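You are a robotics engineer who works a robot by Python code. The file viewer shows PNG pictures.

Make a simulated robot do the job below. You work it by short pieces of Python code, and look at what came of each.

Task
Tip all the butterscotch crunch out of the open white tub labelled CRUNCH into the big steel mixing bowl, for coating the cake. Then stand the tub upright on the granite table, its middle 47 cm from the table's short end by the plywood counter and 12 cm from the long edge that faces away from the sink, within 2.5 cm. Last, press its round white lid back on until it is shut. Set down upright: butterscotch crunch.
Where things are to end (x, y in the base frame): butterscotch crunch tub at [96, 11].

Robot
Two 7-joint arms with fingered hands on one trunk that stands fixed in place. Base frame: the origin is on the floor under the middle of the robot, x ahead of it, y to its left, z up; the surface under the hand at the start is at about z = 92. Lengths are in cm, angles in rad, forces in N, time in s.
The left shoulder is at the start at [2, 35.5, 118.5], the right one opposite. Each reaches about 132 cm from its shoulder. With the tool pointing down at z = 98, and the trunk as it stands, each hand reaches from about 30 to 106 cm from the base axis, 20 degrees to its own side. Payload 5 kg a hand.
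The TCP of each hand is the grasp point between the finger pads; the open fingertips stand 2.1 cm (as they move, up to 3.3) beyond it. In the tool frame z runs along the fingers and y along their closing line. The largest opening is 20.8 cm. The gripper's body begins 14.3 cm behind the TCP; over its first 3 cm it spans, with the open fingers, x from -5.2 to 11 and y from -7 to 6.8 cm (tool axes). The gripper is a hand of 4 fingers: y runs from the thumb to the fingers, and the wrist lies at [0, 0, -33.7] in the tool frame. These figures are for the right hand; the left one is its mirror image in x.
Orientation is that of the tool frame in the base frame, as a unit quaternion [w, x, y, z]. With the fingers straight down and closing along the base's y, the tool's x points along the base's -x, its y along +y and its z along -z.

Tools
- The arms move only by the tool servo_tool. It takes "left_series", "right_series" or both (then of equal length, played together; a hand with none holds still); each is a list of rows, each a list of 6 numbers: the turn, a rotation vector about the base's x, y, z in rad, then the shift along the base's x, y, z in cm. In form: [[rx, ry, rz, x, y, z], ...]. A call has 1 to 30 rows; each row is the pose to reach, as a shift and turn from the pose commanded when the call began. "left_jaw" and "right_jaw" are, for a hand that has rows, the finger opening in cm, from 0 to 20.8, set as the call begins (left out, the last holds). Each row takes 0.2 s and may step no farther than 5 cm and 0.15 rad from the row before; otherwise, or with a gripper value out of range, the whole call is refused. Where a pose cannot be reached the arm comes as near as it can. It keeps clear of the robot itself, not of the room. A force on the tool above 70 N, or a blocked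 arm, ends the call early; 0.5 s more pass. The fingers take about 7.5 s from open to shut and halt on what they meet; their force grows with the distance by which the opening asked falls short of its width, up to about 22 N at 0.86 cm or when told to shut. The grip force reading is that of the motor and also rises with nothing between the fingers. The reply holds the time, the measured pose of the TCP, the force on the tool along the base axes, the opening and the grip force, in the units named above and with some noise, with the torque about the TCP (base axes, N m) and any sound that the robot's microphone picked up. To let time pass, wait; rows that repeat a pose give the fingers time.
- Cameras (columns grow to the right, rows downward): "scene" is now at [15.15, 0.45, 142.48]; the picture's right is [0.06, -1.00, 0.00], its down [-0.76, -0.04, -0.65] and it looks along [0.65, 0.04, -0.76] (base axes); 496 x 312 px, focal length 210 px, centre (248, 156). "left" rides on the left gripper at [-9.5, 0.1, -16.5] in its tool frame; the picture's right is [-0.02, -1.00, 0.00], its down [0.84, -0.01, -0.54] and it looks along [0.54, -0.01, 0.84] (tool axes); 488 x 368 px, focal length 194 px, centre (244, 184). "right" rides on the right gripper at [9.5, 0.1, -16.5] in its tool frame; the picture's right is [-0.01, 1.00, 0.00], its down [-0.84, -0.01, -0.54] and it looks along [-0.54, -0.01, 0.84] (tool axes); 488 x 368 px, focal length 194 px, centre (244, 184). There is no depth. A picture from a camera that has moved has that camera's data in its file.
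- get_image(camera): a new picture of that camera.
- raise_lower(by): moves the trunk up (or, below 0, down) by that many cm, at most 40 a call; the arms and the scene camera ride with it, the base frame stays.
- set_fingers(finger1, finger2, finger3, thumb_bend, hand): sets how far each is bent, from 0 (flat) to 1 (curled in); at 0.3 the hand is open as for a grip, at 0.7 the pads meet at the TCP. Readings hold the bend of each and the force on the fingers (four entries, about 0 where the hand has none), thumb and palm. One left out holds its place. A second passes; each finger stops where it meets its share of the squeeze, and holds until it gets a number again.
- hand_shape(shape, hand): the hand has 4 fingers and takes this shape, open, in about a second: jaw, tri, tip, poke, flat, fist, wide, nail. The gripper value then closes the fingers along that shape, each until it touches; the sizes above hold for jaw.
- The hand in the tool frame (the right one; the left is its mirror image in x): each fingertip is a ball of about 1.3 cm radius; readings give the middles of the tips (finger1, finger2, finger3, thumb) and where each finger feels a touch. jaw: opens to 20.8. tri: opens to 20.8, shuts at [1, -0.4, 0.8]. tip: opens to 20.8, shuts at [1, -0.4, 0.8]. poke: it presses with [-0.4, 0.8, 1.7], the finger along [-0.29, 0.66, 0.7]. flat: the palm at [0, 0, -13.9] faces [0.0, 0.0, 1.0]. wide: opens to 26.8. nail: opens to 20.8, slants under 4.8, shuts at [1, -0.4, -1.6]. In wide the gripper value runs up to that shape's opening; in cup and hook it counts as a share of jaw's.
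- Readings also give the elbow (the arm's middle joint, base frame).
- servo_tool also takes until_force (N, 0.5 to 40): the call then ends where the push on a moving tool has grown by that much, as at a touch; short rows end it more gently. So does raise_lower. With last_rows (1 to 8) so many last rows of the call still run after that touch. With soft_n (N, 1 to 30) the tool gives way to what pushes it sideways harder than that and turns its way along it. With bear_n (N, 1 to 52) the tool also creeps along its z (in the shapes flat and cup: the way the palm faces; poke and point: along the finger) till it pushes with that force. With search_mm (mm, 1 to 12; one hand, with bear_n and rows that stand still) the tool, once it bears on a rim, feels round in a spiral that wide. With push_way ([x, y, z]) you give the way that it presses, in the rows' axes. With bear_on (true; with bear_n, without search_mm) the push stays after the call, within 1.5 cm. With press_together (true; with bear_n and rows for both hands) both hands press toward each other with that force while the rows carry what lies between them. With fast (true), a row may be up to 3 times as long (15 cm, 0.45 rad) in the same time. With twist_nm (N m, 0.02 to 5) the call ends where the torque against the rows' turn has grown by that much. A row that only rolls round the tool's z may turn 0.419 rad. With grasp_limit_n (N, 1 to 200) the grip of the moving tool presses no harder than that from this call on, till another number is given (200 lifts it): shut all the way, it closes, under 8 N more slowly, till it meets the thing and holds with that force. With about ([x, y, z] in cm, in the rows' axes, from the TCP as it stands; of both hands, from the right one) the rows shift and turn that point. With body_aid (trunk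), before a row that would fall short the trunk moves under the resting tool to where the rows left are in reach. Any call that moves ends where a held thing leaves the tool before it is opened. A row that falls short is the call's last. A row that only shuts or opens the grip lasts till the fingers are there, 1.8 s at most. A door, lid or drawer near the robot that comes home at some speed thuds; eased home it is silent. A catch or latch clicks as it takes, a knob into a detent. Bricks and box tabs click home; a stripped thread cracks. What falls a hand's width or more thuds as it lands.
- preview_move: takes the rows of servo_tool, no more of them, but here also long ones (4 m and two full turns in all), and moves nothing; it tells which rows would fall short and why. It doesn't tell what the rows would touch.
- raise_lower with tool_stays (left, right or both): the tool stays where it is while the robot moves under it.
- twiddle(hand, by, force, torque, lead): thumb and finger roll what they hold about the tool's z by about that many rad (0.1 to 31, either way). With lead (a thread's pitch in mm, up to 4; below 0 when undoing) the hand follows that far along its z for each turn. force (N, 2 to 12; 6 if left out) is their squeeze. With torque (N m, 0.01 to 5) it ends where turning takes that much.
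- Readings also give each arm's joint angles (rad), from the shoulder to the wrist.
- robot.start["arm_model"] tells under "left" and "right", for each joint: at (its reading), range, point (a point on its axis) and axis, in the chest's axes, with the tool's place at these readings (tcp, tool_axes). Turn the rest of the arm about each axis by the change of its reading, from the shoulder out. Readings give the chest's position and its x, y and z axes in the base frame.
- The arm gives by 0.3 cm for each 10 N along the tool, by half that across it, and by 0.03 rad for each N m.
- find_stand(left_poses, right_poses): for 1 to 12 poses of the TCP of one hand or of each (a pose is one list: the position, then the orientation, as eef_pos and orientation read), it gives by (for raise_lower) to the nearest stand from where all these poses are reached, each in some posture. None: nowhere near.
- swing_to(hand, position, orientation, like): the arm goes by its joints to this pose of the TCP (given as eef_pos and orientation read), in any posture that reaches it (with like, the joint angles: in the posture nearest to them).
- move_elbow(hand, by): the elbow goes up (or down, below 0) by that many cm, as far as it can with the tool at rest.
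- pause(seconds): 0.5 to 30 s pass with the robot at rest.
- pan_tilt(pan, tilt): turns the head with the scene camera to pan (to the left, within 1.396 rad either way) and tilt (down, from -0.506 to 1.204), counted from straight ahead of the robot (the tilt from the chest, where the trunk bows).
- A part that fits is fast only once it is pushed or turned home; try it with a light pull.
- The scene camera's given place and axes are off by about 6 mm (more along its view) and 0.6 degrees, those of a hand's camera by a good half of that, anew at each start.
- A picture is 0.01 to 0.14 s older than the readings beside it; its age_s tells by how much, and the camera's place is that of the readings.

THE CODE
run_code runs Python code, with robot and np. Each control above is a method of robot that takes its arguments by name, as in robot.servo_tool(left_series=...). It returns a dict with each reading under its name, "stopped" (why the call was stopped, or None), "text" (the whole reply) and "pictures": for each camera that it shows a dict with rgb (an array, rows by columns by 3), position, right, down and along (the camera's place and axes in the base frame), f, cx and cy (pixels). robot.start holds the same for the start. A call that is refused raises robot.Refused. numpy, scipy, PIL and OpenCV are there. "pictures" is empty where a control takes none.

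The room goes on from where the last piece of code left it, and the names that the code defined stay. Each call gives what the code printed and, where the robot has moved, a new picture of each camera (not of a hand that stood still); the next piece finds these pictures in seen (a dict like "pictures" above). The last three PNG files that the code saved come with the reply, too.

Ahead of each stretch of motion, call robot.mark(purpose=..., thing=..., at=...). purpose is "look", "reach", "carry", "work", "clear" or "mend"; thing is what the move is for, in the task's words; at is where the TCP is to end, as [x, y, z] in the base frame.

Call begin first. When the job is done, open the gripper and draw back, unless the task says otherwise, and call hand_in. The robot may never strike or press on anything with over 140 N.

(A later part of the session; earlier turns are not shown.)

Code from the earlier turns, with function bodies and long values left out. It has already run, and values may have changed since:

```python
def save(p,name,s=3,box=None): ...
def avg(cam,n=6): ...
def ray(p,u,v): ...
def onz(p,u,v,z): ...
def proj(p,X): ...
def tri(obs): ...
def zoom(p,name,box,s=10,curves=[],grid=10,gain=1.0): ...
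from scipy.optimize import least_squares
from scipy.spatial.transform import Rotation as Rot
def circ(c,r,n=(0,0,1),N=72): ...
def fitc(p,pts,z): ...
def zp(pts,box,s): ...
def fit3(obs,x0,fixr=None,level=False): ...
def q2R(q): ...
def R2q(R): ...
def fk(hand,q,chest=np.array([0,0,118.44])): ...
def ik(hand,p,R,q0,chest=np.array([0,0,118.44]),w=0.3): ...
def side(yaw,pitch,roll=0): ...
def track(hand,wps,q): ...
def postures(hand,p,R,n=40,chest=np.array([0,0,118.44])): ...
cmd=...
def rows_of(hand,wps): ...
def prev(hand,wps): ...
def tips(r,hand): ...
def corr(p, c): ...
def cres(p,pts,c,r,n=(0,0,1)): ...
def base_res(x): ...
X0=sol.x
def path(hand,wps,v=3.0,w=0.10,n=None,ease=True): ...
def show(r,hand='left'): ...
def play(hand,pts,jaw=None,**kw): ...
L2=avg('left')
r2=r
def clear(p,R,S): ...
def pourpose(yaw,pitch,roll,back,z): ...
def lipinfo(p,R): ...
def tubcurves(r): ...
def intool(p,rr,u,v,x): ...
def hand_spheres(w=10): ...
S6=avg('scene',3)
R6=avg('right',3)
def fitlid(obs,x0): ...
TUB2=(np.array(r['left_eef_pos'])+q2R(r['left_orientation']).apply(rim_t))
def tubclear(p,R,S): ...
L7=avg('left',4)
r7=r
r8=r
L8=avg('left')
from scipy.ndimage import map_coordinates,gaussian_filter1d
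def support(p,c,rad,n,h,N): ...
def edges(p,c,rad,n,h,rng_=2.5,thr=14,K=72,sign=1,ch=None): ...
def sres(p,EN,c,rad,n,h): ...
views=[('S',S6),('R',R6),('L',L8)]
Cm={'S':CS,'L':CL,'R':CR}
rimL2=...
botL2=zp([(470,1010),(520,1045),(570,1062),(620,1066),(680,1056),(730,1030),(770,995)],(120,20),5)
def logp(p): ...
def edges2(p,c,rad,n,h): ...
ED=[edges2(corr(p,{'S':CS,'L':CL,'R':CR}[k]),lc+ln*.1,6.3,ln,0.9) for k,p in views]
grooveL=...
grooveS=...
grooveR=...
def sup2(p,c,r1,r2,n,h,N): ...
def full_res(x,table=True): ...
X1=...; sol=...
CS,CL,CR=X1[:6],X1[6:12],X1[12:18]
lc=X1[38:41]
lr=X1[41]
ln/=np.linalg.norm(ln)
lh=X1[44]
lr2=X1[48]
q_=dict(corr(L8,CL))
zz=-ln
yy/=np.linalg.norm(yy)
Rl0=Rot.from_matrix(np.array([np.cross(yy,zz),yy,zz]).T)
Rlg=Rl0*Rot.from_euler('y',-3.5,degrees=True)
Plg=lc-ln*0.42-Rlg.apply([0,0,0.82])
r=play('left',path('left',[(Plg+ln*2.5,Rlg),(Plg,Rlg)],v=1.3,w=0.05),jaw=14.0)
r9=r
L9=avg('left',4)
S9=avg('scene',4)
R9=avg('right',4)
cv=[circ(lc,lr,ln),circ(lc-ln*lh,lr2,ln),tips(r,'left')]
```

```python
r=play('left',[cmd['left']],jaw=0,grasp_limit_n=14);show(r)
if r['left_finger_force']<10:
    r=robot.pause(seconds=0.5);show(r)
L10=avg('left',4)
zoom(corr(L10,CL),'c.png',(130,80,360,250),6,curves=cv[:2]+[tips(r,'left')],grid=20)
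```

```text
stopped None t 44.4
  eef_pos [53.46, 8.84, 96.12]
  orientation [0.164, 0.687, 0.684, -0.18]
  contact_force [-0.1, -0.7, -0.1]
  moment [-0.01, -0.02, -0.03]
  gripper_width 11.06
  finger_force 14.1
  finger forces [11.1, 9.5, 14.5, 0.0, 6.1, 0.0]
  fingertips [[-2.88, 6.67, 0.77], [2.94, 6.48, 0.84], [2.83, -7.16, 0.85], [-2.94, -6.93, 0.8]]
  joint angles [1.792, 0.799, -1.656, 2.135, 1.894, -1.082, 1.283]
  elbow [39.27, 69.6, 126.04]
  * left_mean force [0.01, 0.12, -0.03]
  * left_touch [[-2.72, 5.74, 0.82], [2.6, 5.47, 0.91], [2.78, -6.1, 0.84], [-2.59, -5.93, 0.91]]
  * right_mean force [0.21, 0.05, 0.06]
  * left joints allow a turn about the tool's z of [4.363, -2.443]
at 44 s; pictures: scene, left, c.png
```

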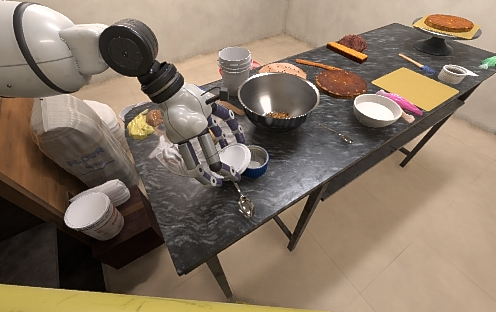

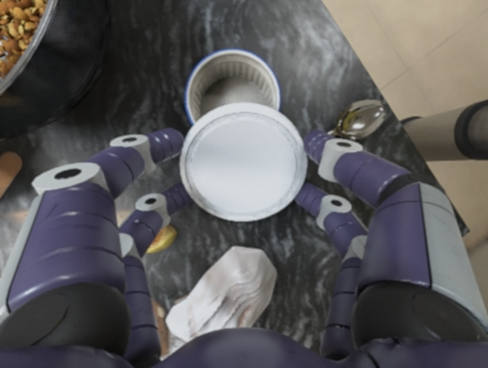

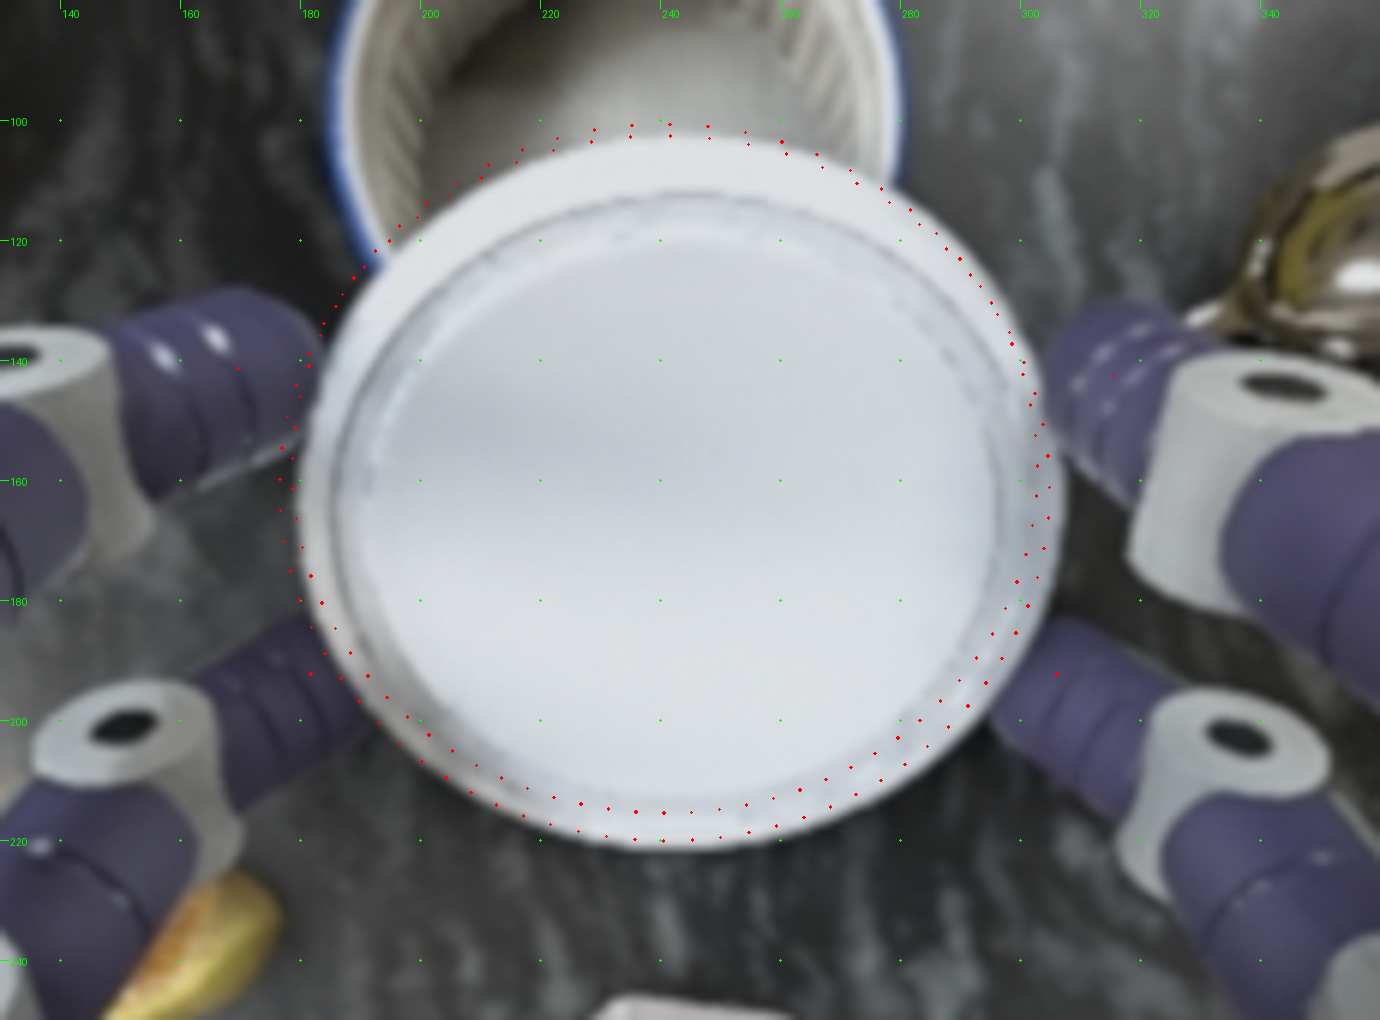

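```python
r10=r
robot.mark(purpose='carry',thing='round white lid',at=[95.2,11.4,108.2])
r=robot.raise_lower(by=5.7);show(r);print(r['chest position'],r['trunk travel left (down, up)'],r['right_eef_pos'])
r11=r
L11=avg('left',4);S11=avg('scene',4);R11=avg('right',4)
R9_=q2R(r9['left_orientation'])
lid_t=R9_.inv().apply(lc-np.array(r9['left_eef_pos']))+[0.1,-0.3,0];lidn_t=R9_.inv().apply(ln);print(lid_t,lidn_t)
def lidcurves(r):
    p=np.array(r['left_eef_pos']);R=q2R(r['left_orientation']);n=R.apply(lidn_t);c=p+R.apply(lid_t)
    return [circ(c,lr,n),circ(c-n*lh,lr2,n)]
zoom(corr(S11,CS),'a.png',(195,120,285,215),10,curves=lidcurves(r))
zoom(corr(R11,CR),'b.png',(295,25,400,120),10,curves=lidcurves(r))
zoom(corr(L11,CL),'c.png',(130,80,360,250),6,curves=lidcurves(r),grid=20)
```

```text
stopped None t 45.7
  eef_pos [53.52, 8.87, 101.81]
  orientation [0.164, 0.687, 0.685, -0.181]
  contact_force [1.1, 0.2, -1.1]
  moment [-0.01, 0.02, -0.02]
  gripper_width 11.1
  finger_force 13.5
  finger forces [10.8, 9.5, 14.2, 0.1, 6.1, 0.1]
  fingertips [[-2.88, 6.67, 0.77], [2.94, 6.48, 0.84], [2.83, -7.16, 0.85], [-2.94, -6.93, 0.8]]
  joint angles [1.377, 0.754, -1.173, 2.136, 1.717, -1.391, 1.361]
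  elbow [40.94, 68.17, 117.44]
  * left_touch [[-2.71, 5.7, 0.76], [2.55, 5.42, 0.91], [2.7, -6.08, 0.79], [-2.67, -6.06, 0.85]]
[0.05, 0.04, 123.79] [-61.7, 0.4] [64.89, -18.76, 140.93]
[ 0.05 -0.29  0.31] [-0.06 -0.   -1.  ]
at 46 s; pictures: scene, right, left, a.png, b.png, c.png
```

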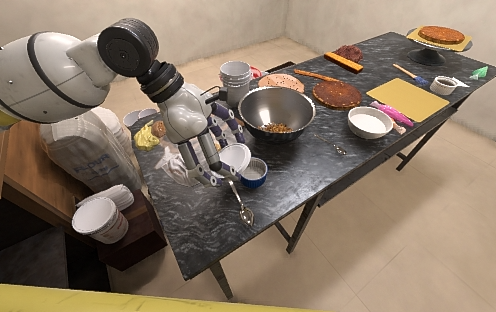

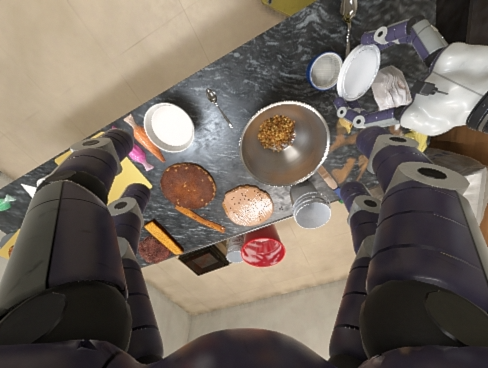

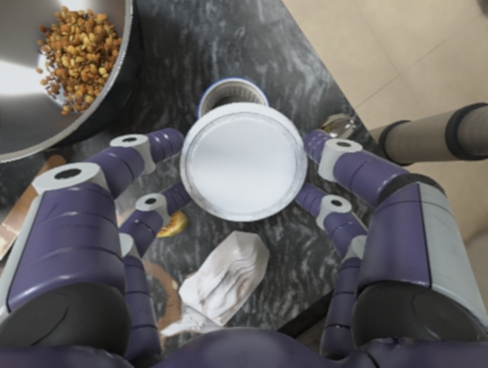

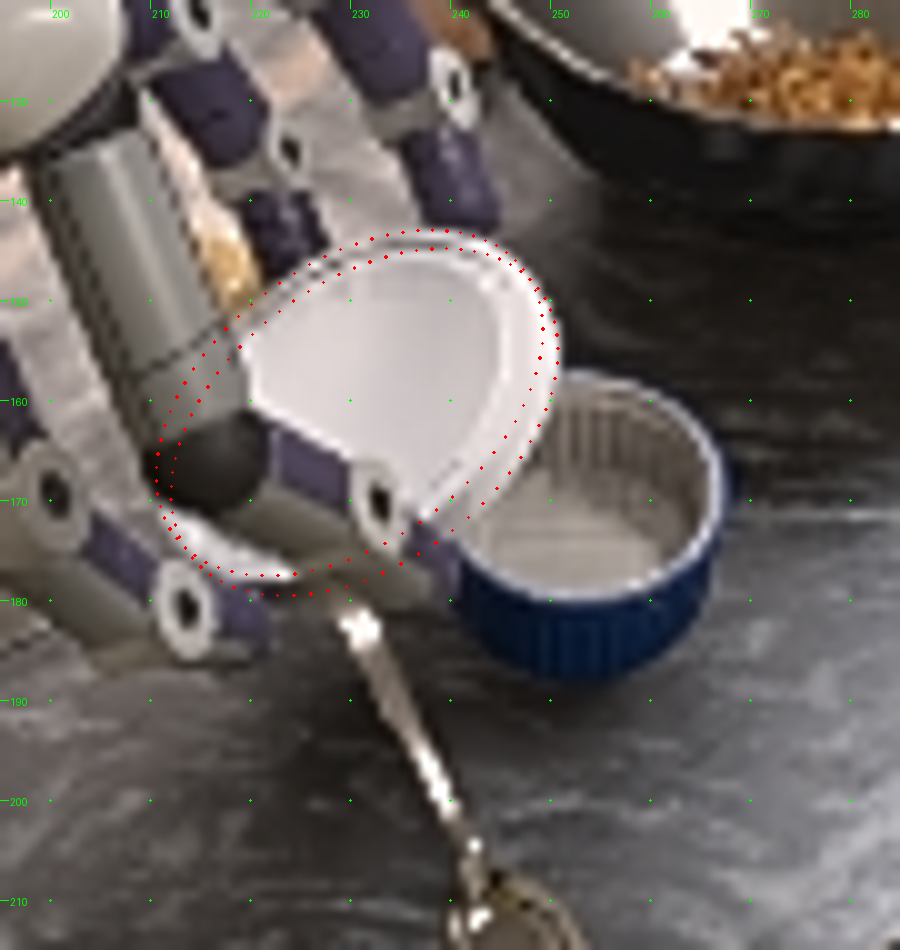

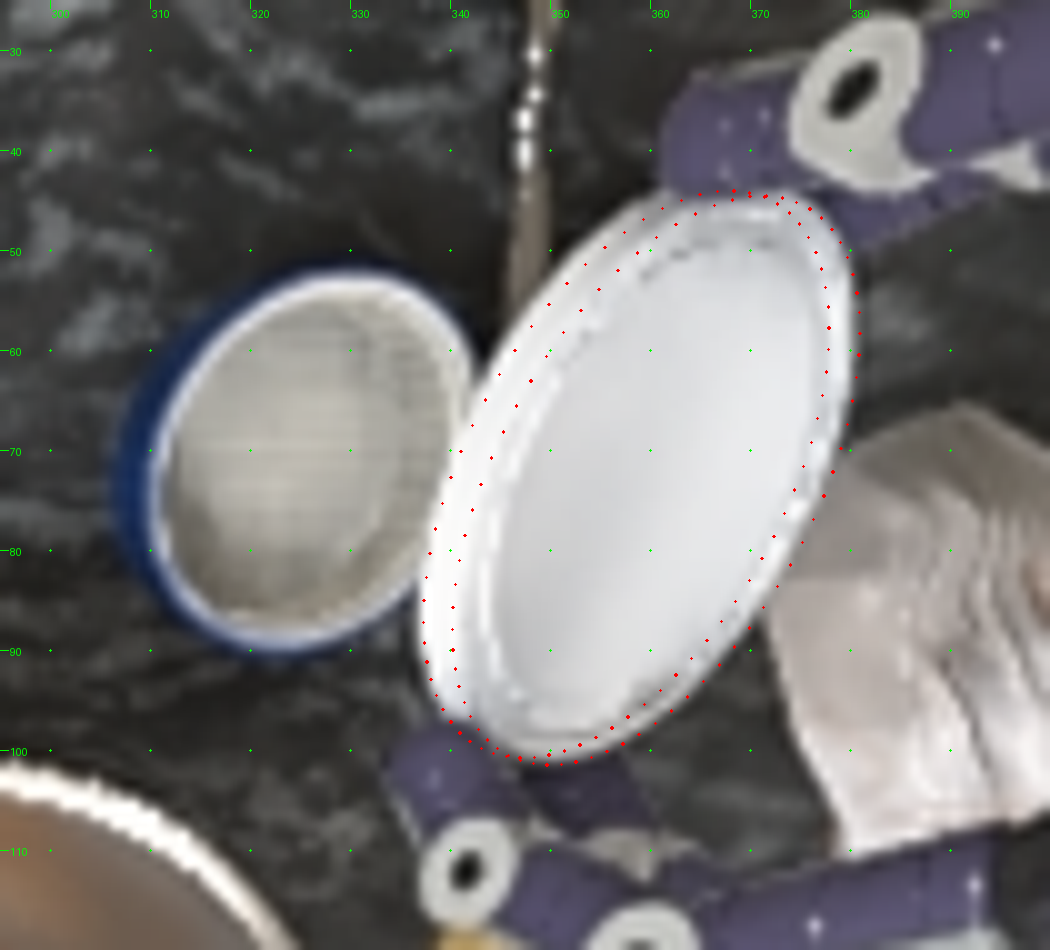

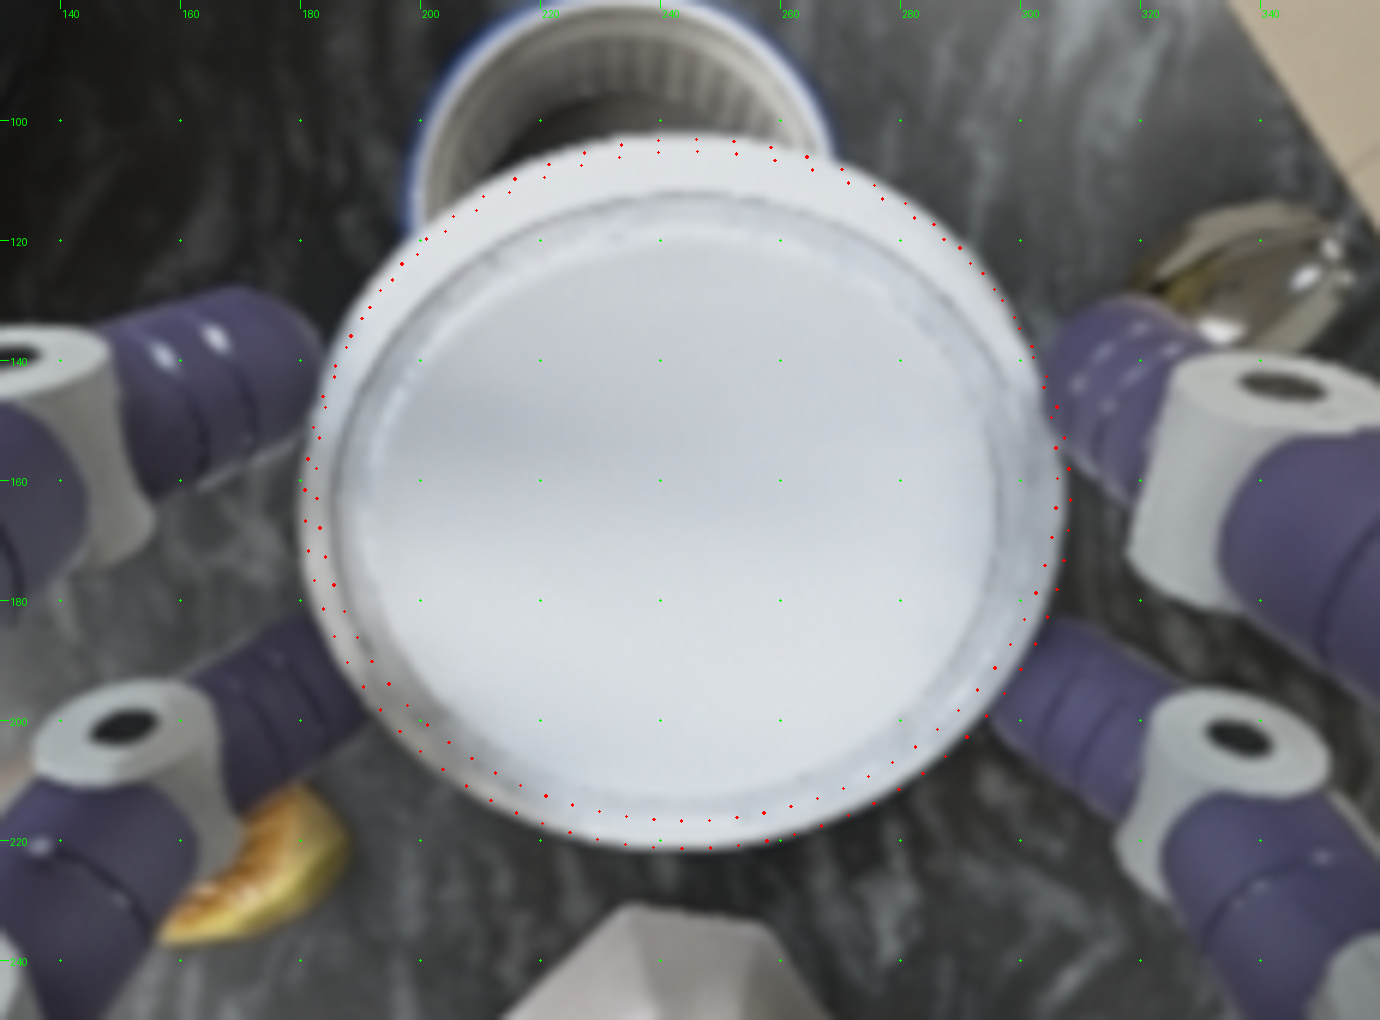

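```python
cmd['left']=(Plg+[0,0,5.67],Rlg)
lid_t=np.array([0.03,-0.24,0.3])
def lidpose(c,yaw=-15):
    R=side(yaw,90);n=R.apply(lidn_t);ax=np.cross(n,[0,0,1.]);R=Rot.from_rotvec(ax/np.linalg.norm(ax)*np.arcsin(np.linalg.norm(ax)))*R
    return np.array(c)-R.apply(lid_t),R
dd=np.array([np.cos(np.radians(-15)),np.sin(np.radians(-15)),0])
Wc=[(np.array([59,13,107.5]),side(-76,68)),(np.array([76,15,112.5]),side(-40,81)),lidpose(TUB2-dd*4+[0,0,4.2])]
print(Wc[-1][0],Wc[-1][1].apply([0,0,1]))
pv=prev('left',Wc+[lidpose(TUB2+[0,0,3]),lidpose(TUB2+[0.5,0,2]),lidpose(TUB2+[0,0,0])])['text'];print(pv)
pts=path('left',Wc,v=2.6,w=0.09);print(len(pts),min(clear(p,R,hand_spheres(12)) for p,R in pts))
if pv.startswith('every'):
    r=play('left',pts);show(r);r12=r
    L12=avg('left');S12=avg('scene');R12=avg('right')
    cv=lidcurves(r)+[circ(TUB2,5.95)]
    zoom(corr(S12,CS),'a.png',(195,30,275,105),13,curves=cv)
    zoom(corr(R12,CR),'b.png',(275,175,355,245),13,curves=cv)
    zoom(corr(L12,CL),'c.png',(150,30,340,240),6,curves=cv,grid=20)
```

```text
[ 91.37  12.68 112.  ] [ 0.05 -0.02 -1.  ]
every row is in reach
left fingertips at the last pose, as now bent (base frame): [[99.8, 17.4, 107.2], [94.2, 18.7, 106.9], [90.7, 5.5, 106.8], [96.4, 4.2, 107.2]]
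19 3.1720897887375443
stopped None t 49.9
  eef_pos [91.39, 12.48, 111.82]
  orientation [0.024, 0.13, 0.991, -0.004]
  contact_force [0.3, -0.6, -0.5]
  moment [0.04, -0.02, 0.03]
  gripper_width 11.1
  finger_force 14.2
  finger forces [10.8, 9.6, 14.6, 0.0, 6.1, 0.0]
  fingertips [[-2.93, 6.6, 0.88], [2.94, 6.48, 0.84], [2.83, -7.16, 0.85], [-2.94, -6.93, 0.8]]
  joint angles [1.74, 0.134, -1.382, 0.803, 1.527, -1.792, 1.988]
  elbow [51.88, 38.75, 133.34]
  * left_touch [[-2.69, 5.64, 0.8], [2.61, 5.55, 0.91], [2.69, -6.1, 0.74], [-2.61, -6.0, 0.88]]
  * left joints allow a turn about the tool's z of [4.887, -0.873]
at 50 s; pictures: scene, left, a.png, b.png, c.png
```

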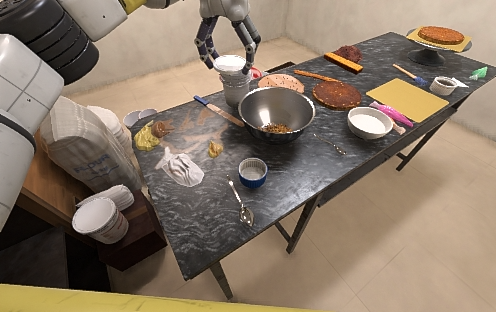

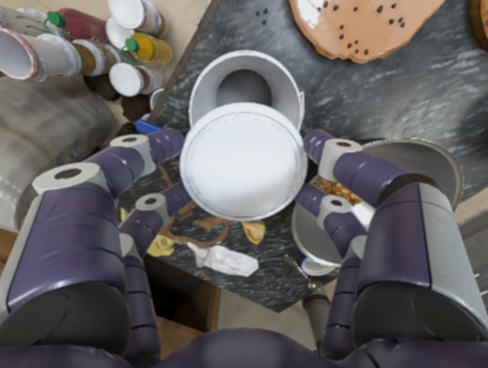

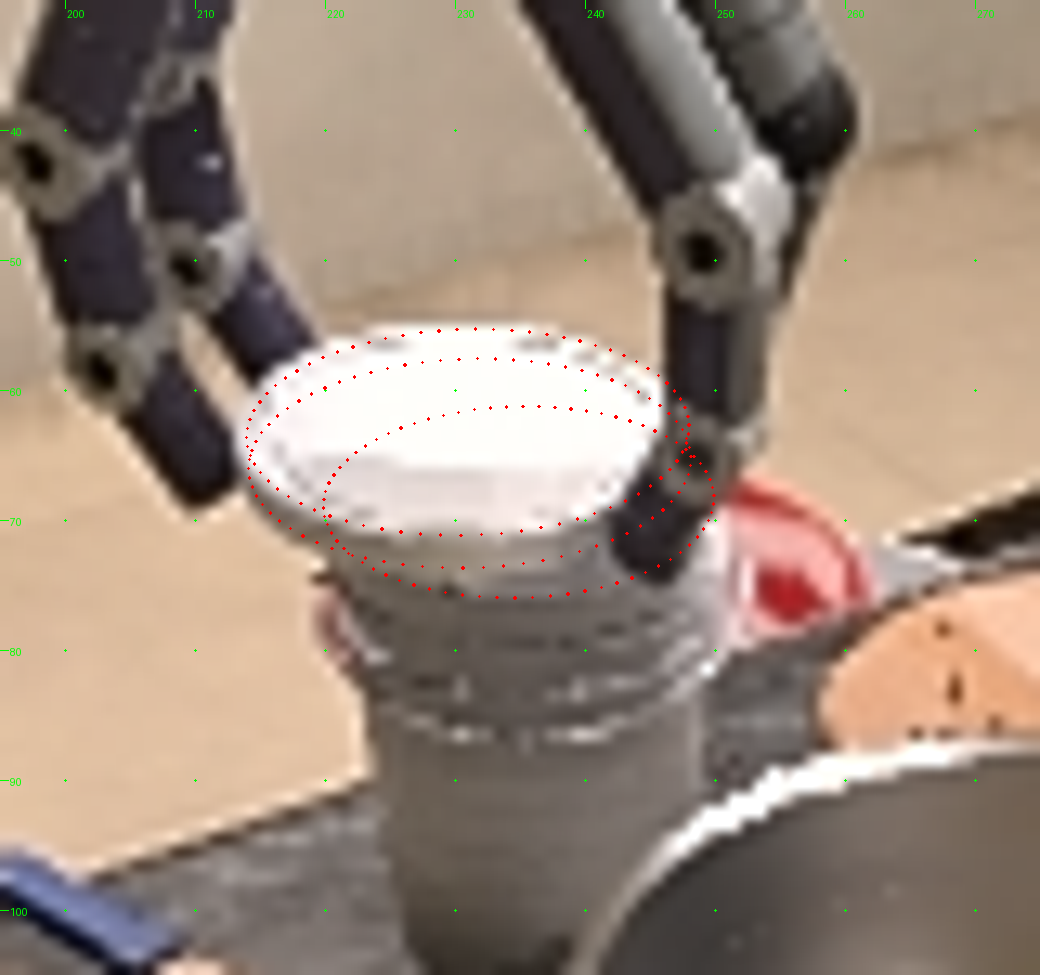

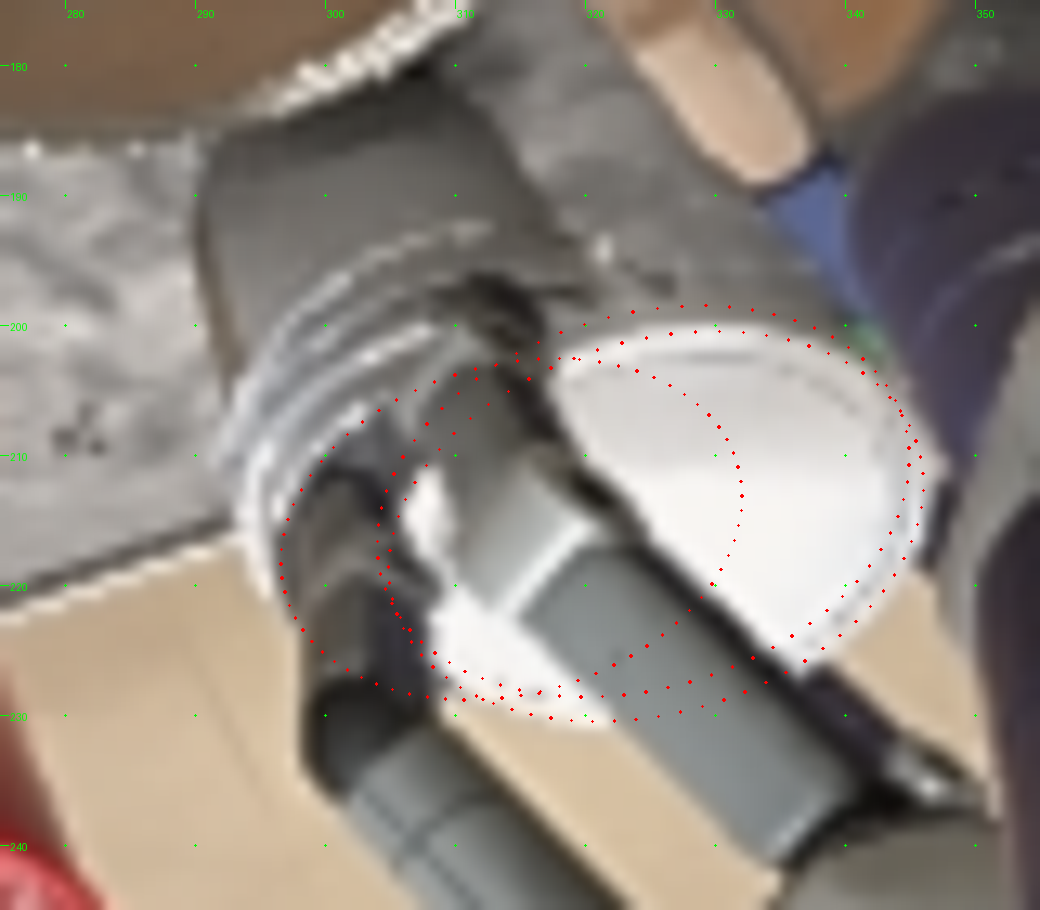

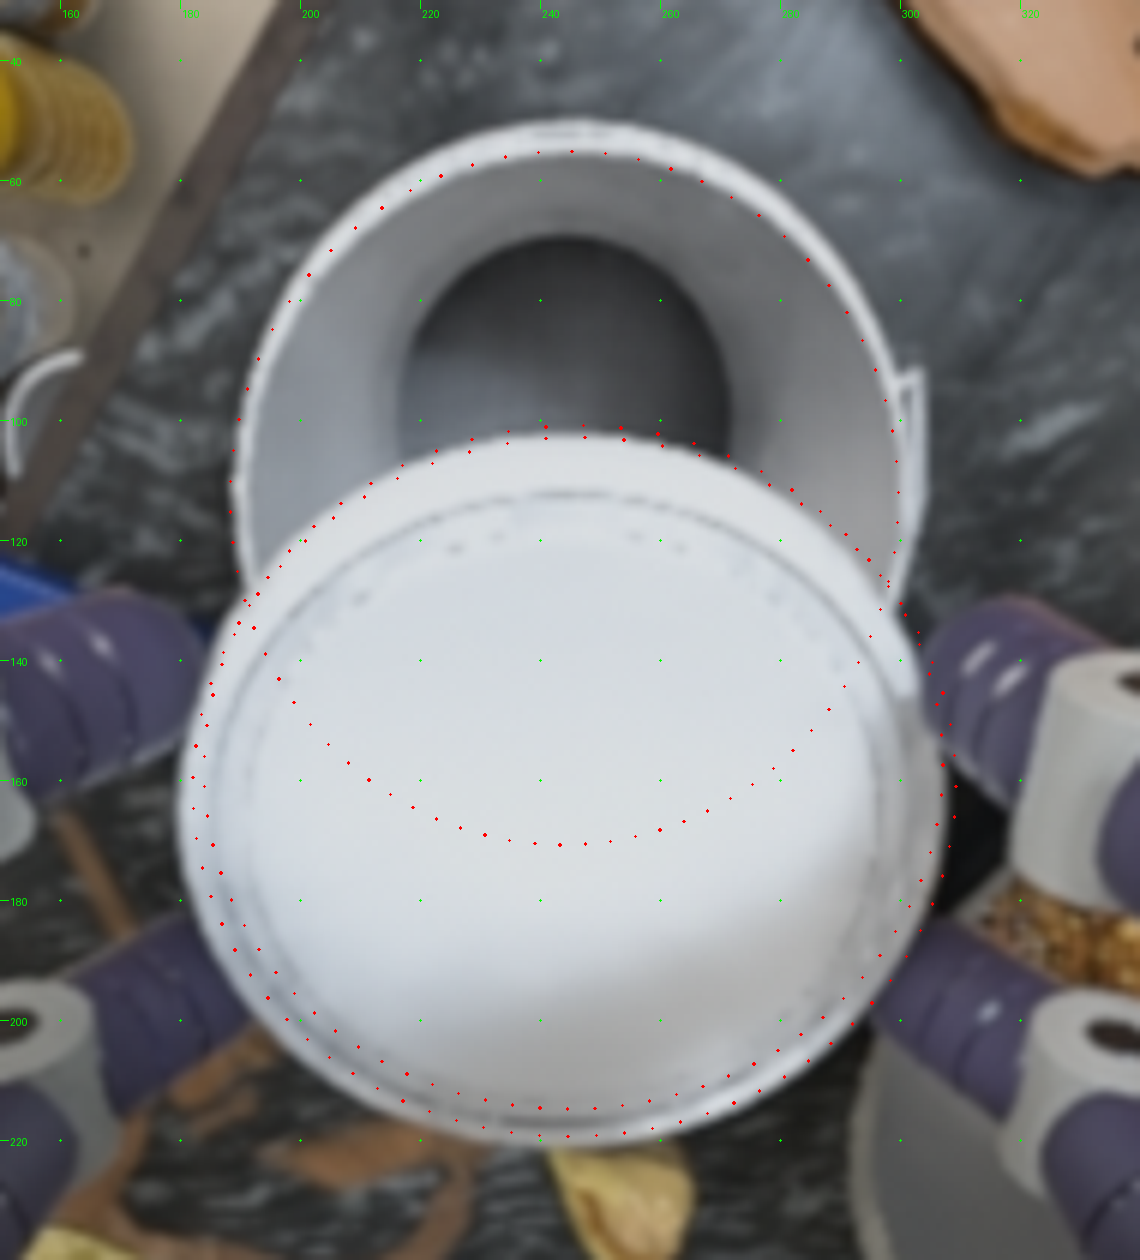

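```python
np.set_printoptions(precision=3)
l=corr(L12,CL)
Rn=q2R(r12['left_orientation']);pn=np.array(r12['left_eef_pos'])
n0=Rn.apply(lidn_t);c0=pn+Rn.apply(lid_t)
EN=edges(l,c0+[0,.15,0],6.32,n0,0.9,thr=14)
s=least_squares(lambda q:np.sum(EN[0]*EN[1],1)-sup2(l,q[:3],lr,lr2,n0,lh,EN[1])-0.3,c0,loss='soft_l1',f_scale=.3);print('lid',s.x,c0,n0,np.std(s.fun),len(EN[0]));lidc=s.x
s=least_squares(lambda q:np.sum(EN[0]*EN[1],1)-sup2(l,q[:3],lr,lr2,[q[3],q[4],1],lh,EN[1])-0.3,np.r_[c0,0,0],loss='soft_l1',f_scale=.3);print('lid free',s.x,np.std(s.fun))
E,N=edges(l,TUB2+[.15,-.1,0],5.8,[0,0,1],0,rng_=2,thr=8,sign=-1);k=(E[:,1]<125)&((abs(E[:,0]-244)>50)|(E[:,1]<95));Ein=E[k]
for z in [107.2,107.4,107.6]: print('rim inner',z,fitc(l,Ein,z),len(Ein))
E,N=edges(l,TUB2+[.15,-.1,-15],4.9,[0,0,1],0,rng_=3,thr=6,sign=-1);k=E[:,1]<99;Efl=E[k]
print('floor',fitc(l,Efl,92.5),len(Efl))
l7=corr(L7,CL)
E,N=edges(l7,TUB2,5.95,[0,0,1],0,rng_=3,thr=10)
s=least_squares(lambda q:cres(l7,E,q[:3],5.97),TUB2,loss='soft_l1',f_scale=.3);print('L7',s.x,np.median(abs(s.fun)))
print(fitc(l7,E[abs(s.fun)<1],107.4))
print('cam',L12['position'],r12['pictures'].keys(),pn+Rn.apply([-9.5,.1,-16.5]))
for p_,rr in [(L12,r12),(L11,r11),(L9,r9),(L8,r8),(L7,r7),(L2,r2)]:
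    Ri=q2R(rr['left_orientation']).inv();print(Ri.apply(p_['position']-np.array(rr['left_eef_pos'])),Ri.apply(p_['along']))
```

```text
lid [ 91.247  12.485 111.654] [ 91.313  12.252 111.519] [ 0.008 -0.002  1.   ] 0.5777126335640295 72
lid free [ 91.24   12.437 111.641   0.008  -0.025] 0.5297619176741991
rim inner 107.2 (array([95.218, 11.218,  5.855]), np.float64(0.01273873607983887)) 41
rim inner 107.4 (array([95.259, 11.212,  5.801]), np.float64(0.012622103134814003)) 41
rim inner 107.6 (array([95.3  , 11.206,  5.747]), np.float64(0.012505470189789434)) 41
floor (array([95.223, 11.239,  4.875]), np.float64(0.015034102679749743)) 35
L7 [ 95.314  11.229 107.404] 0.24840654209895868
(array([95.334, 11.18 ,  5.995]), np.float64(0.029182766600925353))
cam [ 99.75  10.44 129.04] dict_keys([]) [ 99.816  10.363 128.762]
[ -9.431   0.157 -16.782] [ 0.538 -0.008  0.843]
[ -9.548  -0.029 -16.625] [ 0.537 -0.007  0.843]
[ -9.469  -0.037 -16.567] [ 0.538 -0.009  0.843]
[ -9.57   -0.144 -16.505] [ 0.539 -0.01   0.842]
[ -9.574   0.017 -16.57 ] [ 0.538 -0.009  0.843]
[ -9.506  -0.064 -16.551] [ 0.539 -0.007  0.843]
at 50 s; pictures: none, as the robot has not moved
```

```python
TUB2=np.array([95.26,11.21,107.4])
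Ph,Rh=cmd['left']
off=np.array([4.01,-1.26,0])
pts=path('left',[(Ph+off*0.9+[0,0,-0.8],Rh),(Ph+off+[0,0,-1.7],Rh),(Ph+off+[0,0,-2.7],Rh)],v=1.0)
r=play('left',pts);show(r);r13=r
L13=avg('left');S13=avg('scene');R13=avg('right')
l=corr(L13,CL)
c0=lidc+off+[0,0,-2.7]
EN=edges(l,c0,6.32,[0,0,1],0.9,thr=14)
s=least_squares(lambda q:np.sum(EN[0]*EN[1],1)-sup2(l,q[:3],lr,lr2,[0,0,1],lh,EN[1])-0.3,c0,loss='soft_l1',f_scale=.3);print('lid',s.x,L13['position']-L12['position'])
cv=[circ(s.x,lr),circ(s.x-[0,0,lh],lr2)]
zoom(corr(S13,CS),'a.png',(195,35,275,110),13,curves=[])
zoom(corr(R13,CR),'b.png',(275,175,355,245),13,curves=[])
```

```text
stopped None t 51.9
  eef_pos [95.39, 11.45, 109.19]
  orientation [0.03, 0.132, 0.991, -0.002]
  contact_force [0.0, -1.0, 0.0]
  moment [0.02, -0.02, 0.03]
  gripper_width 11.1
  finger_force 13.6
  finger forces [10.8, 9.6, 14.4, 0.0, 6.1, 0.0]
  fingertips [[-2.93, 6.6, 0.88], [2.94, 6.48, 0.84], [2.83, -7.16, 0.85], [-2.94, -6.93, 0.8]]
  joint angles [1.726, 0.012, -1.389, 0.552, 1.477, -1.744, 1.85]
  elbow [52.25, 32.41, 132.44]
  * left_touch [[-2.77, 5.7, 0.82], [2.57, 5.45, 0.86], [2.74, -6.13, 0.8], [-2.59, -5.95, 0.91]]
  * left joints allow a turn about the tool's z of [4.712, -1.047]
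lid [ 95.37   11.286 108.896] [ 3.9  -1.24 -2.66]
at 52 s; pictures: scene, left, a.png, b.png
```

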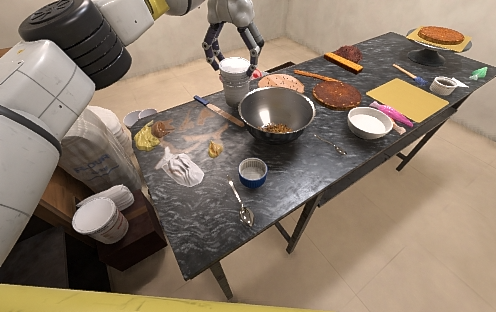

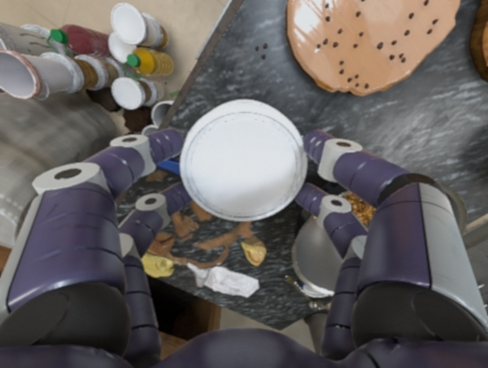

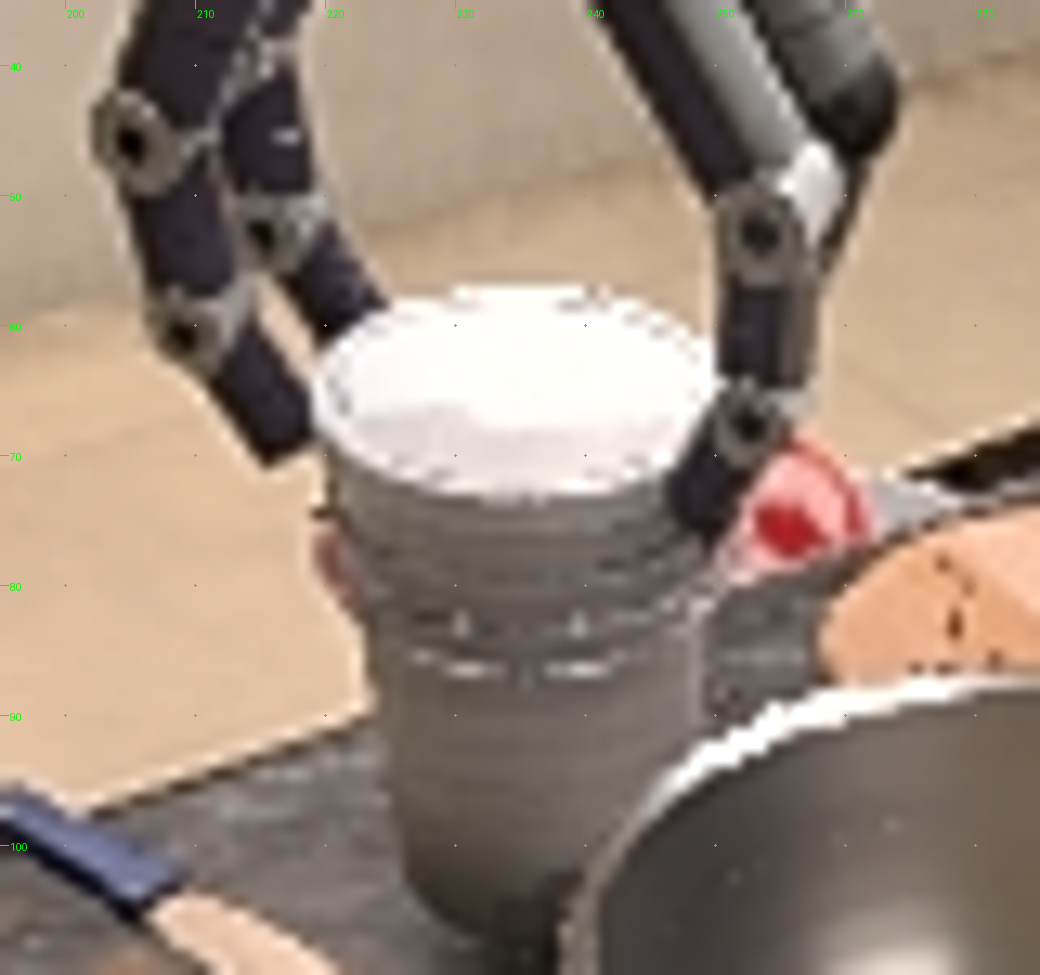

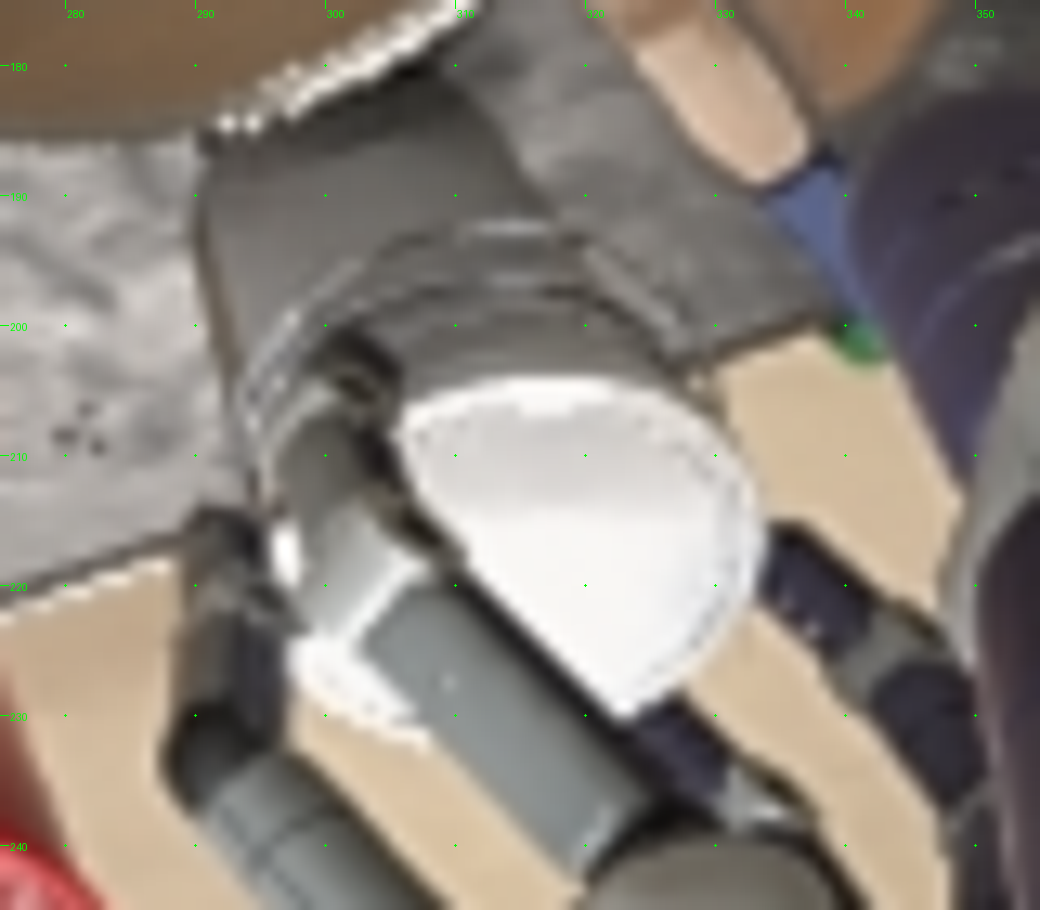

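```python
Ph,Rh=cmd['left']
robot.mark(purpose='work',thing='round white lid',at=(Ph+[0,0,-1.3]).tolist())
tgt=Ph+[-0.02,-0.06,-2.0]
r=play('left',[(np.r_[tgt[:2],Ph[2]-0.2*k],Rh) for k in range(1,11)],until_force=4);show(r);print(r['text'][:300])
cmd['left']=(np.r_[tgt[:2],r['left_eef_pos'][2]],Rh)
```

```text
stopped stopped in row 8 (left hand): the force on the tool changed by as much as was asked; the commanded pose now lies on the row's line, as far along as the tool got t 54.0
  eef_pos [95.24, 11.32, 108.32]
  orientation [0.029, 0.13, 0.991, -0.005]
  contact_force [0.9, -0.2, 1.4]
  moment [-0.05, 0.05, 0.0]
  gripper_width 11.08
  finger_force 14.0
  finger forces [10.9, 10.2, 15.0, 0.0, 6.3, 0.1]
  fingertips [[-2.99, 6.71, 0.84], [2.94, 6.48, 0.84], [2.9, -7.07, 0.82], [-2.94, -6.93, 0.8]]
  joint angles [1.724, 0.021, -1.422, 0.565, 1.513, -1.726, 1.859]
  elbow [52.28, 33.04, 132.32]
  * left_touch [[-2.64, 5.67, 0.75], [2.59, 5.45, 0.95], [2.75, -6.09, 0.77], [-2.51, -5.94, 0.94]]
  * left joints allow a turn about the tool's z of [4.712, -1.047]
  * stopped in row 8 (left hand) the force on the tool changed by as much as was asked; the commanded pose now lies on the row's line, as far along as the tool got
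time_s: 54.0
left_eef_pos: [95.24, 11.32, 108.32]
left_orientation: [0.029, 0.13, 0.991, -0.005]
left_contact_force: [0.9, -0.2, 1.4]
left_moment: [-0.05, 0.05, 0.0]
left_gripper_width: 11.08
left_finger_force: 14.0
left_shape: jaw
left_bend: [0.49, 0.5, 0.48, 0.48]
left_finger forces: [10.9, 10.2,
at 54 s; pictures: scene, left
```

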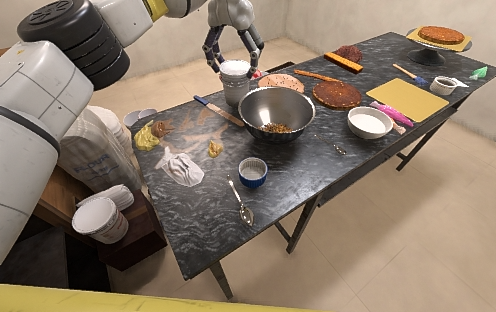

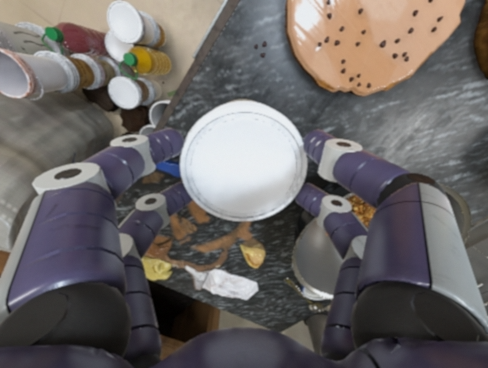

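```python
r14=r
L14=avg('left');S14=avg('scene');R14=avg('right')
def enh(p,lo,g):
    q=dict(p);q['rgb']=(q['rgb']-lo)*g;return q
print(L14['position']-L12['position'])
c=np.r_[TUB2[:2],107.95]
zoom(enh(corr(L14,CL),120,2.2),'c.png',(165,85,325,235),7,curves=[circ(c,lr),circ(TUB2-[0,0,1.9],6.3)],grid=20)
zoom(enh(corr(S14,CS),30,2),'a.png',(205,45,265,110),15,curves=[])
zoom(enh(corr(R14,CR),30,2),'b.png',(280,175,345,240),15,curves=[])
```

```text
[ 3.7  -1.23 -3.7 ]
at 54 s; pictures: c.png, a.png, b.png
```

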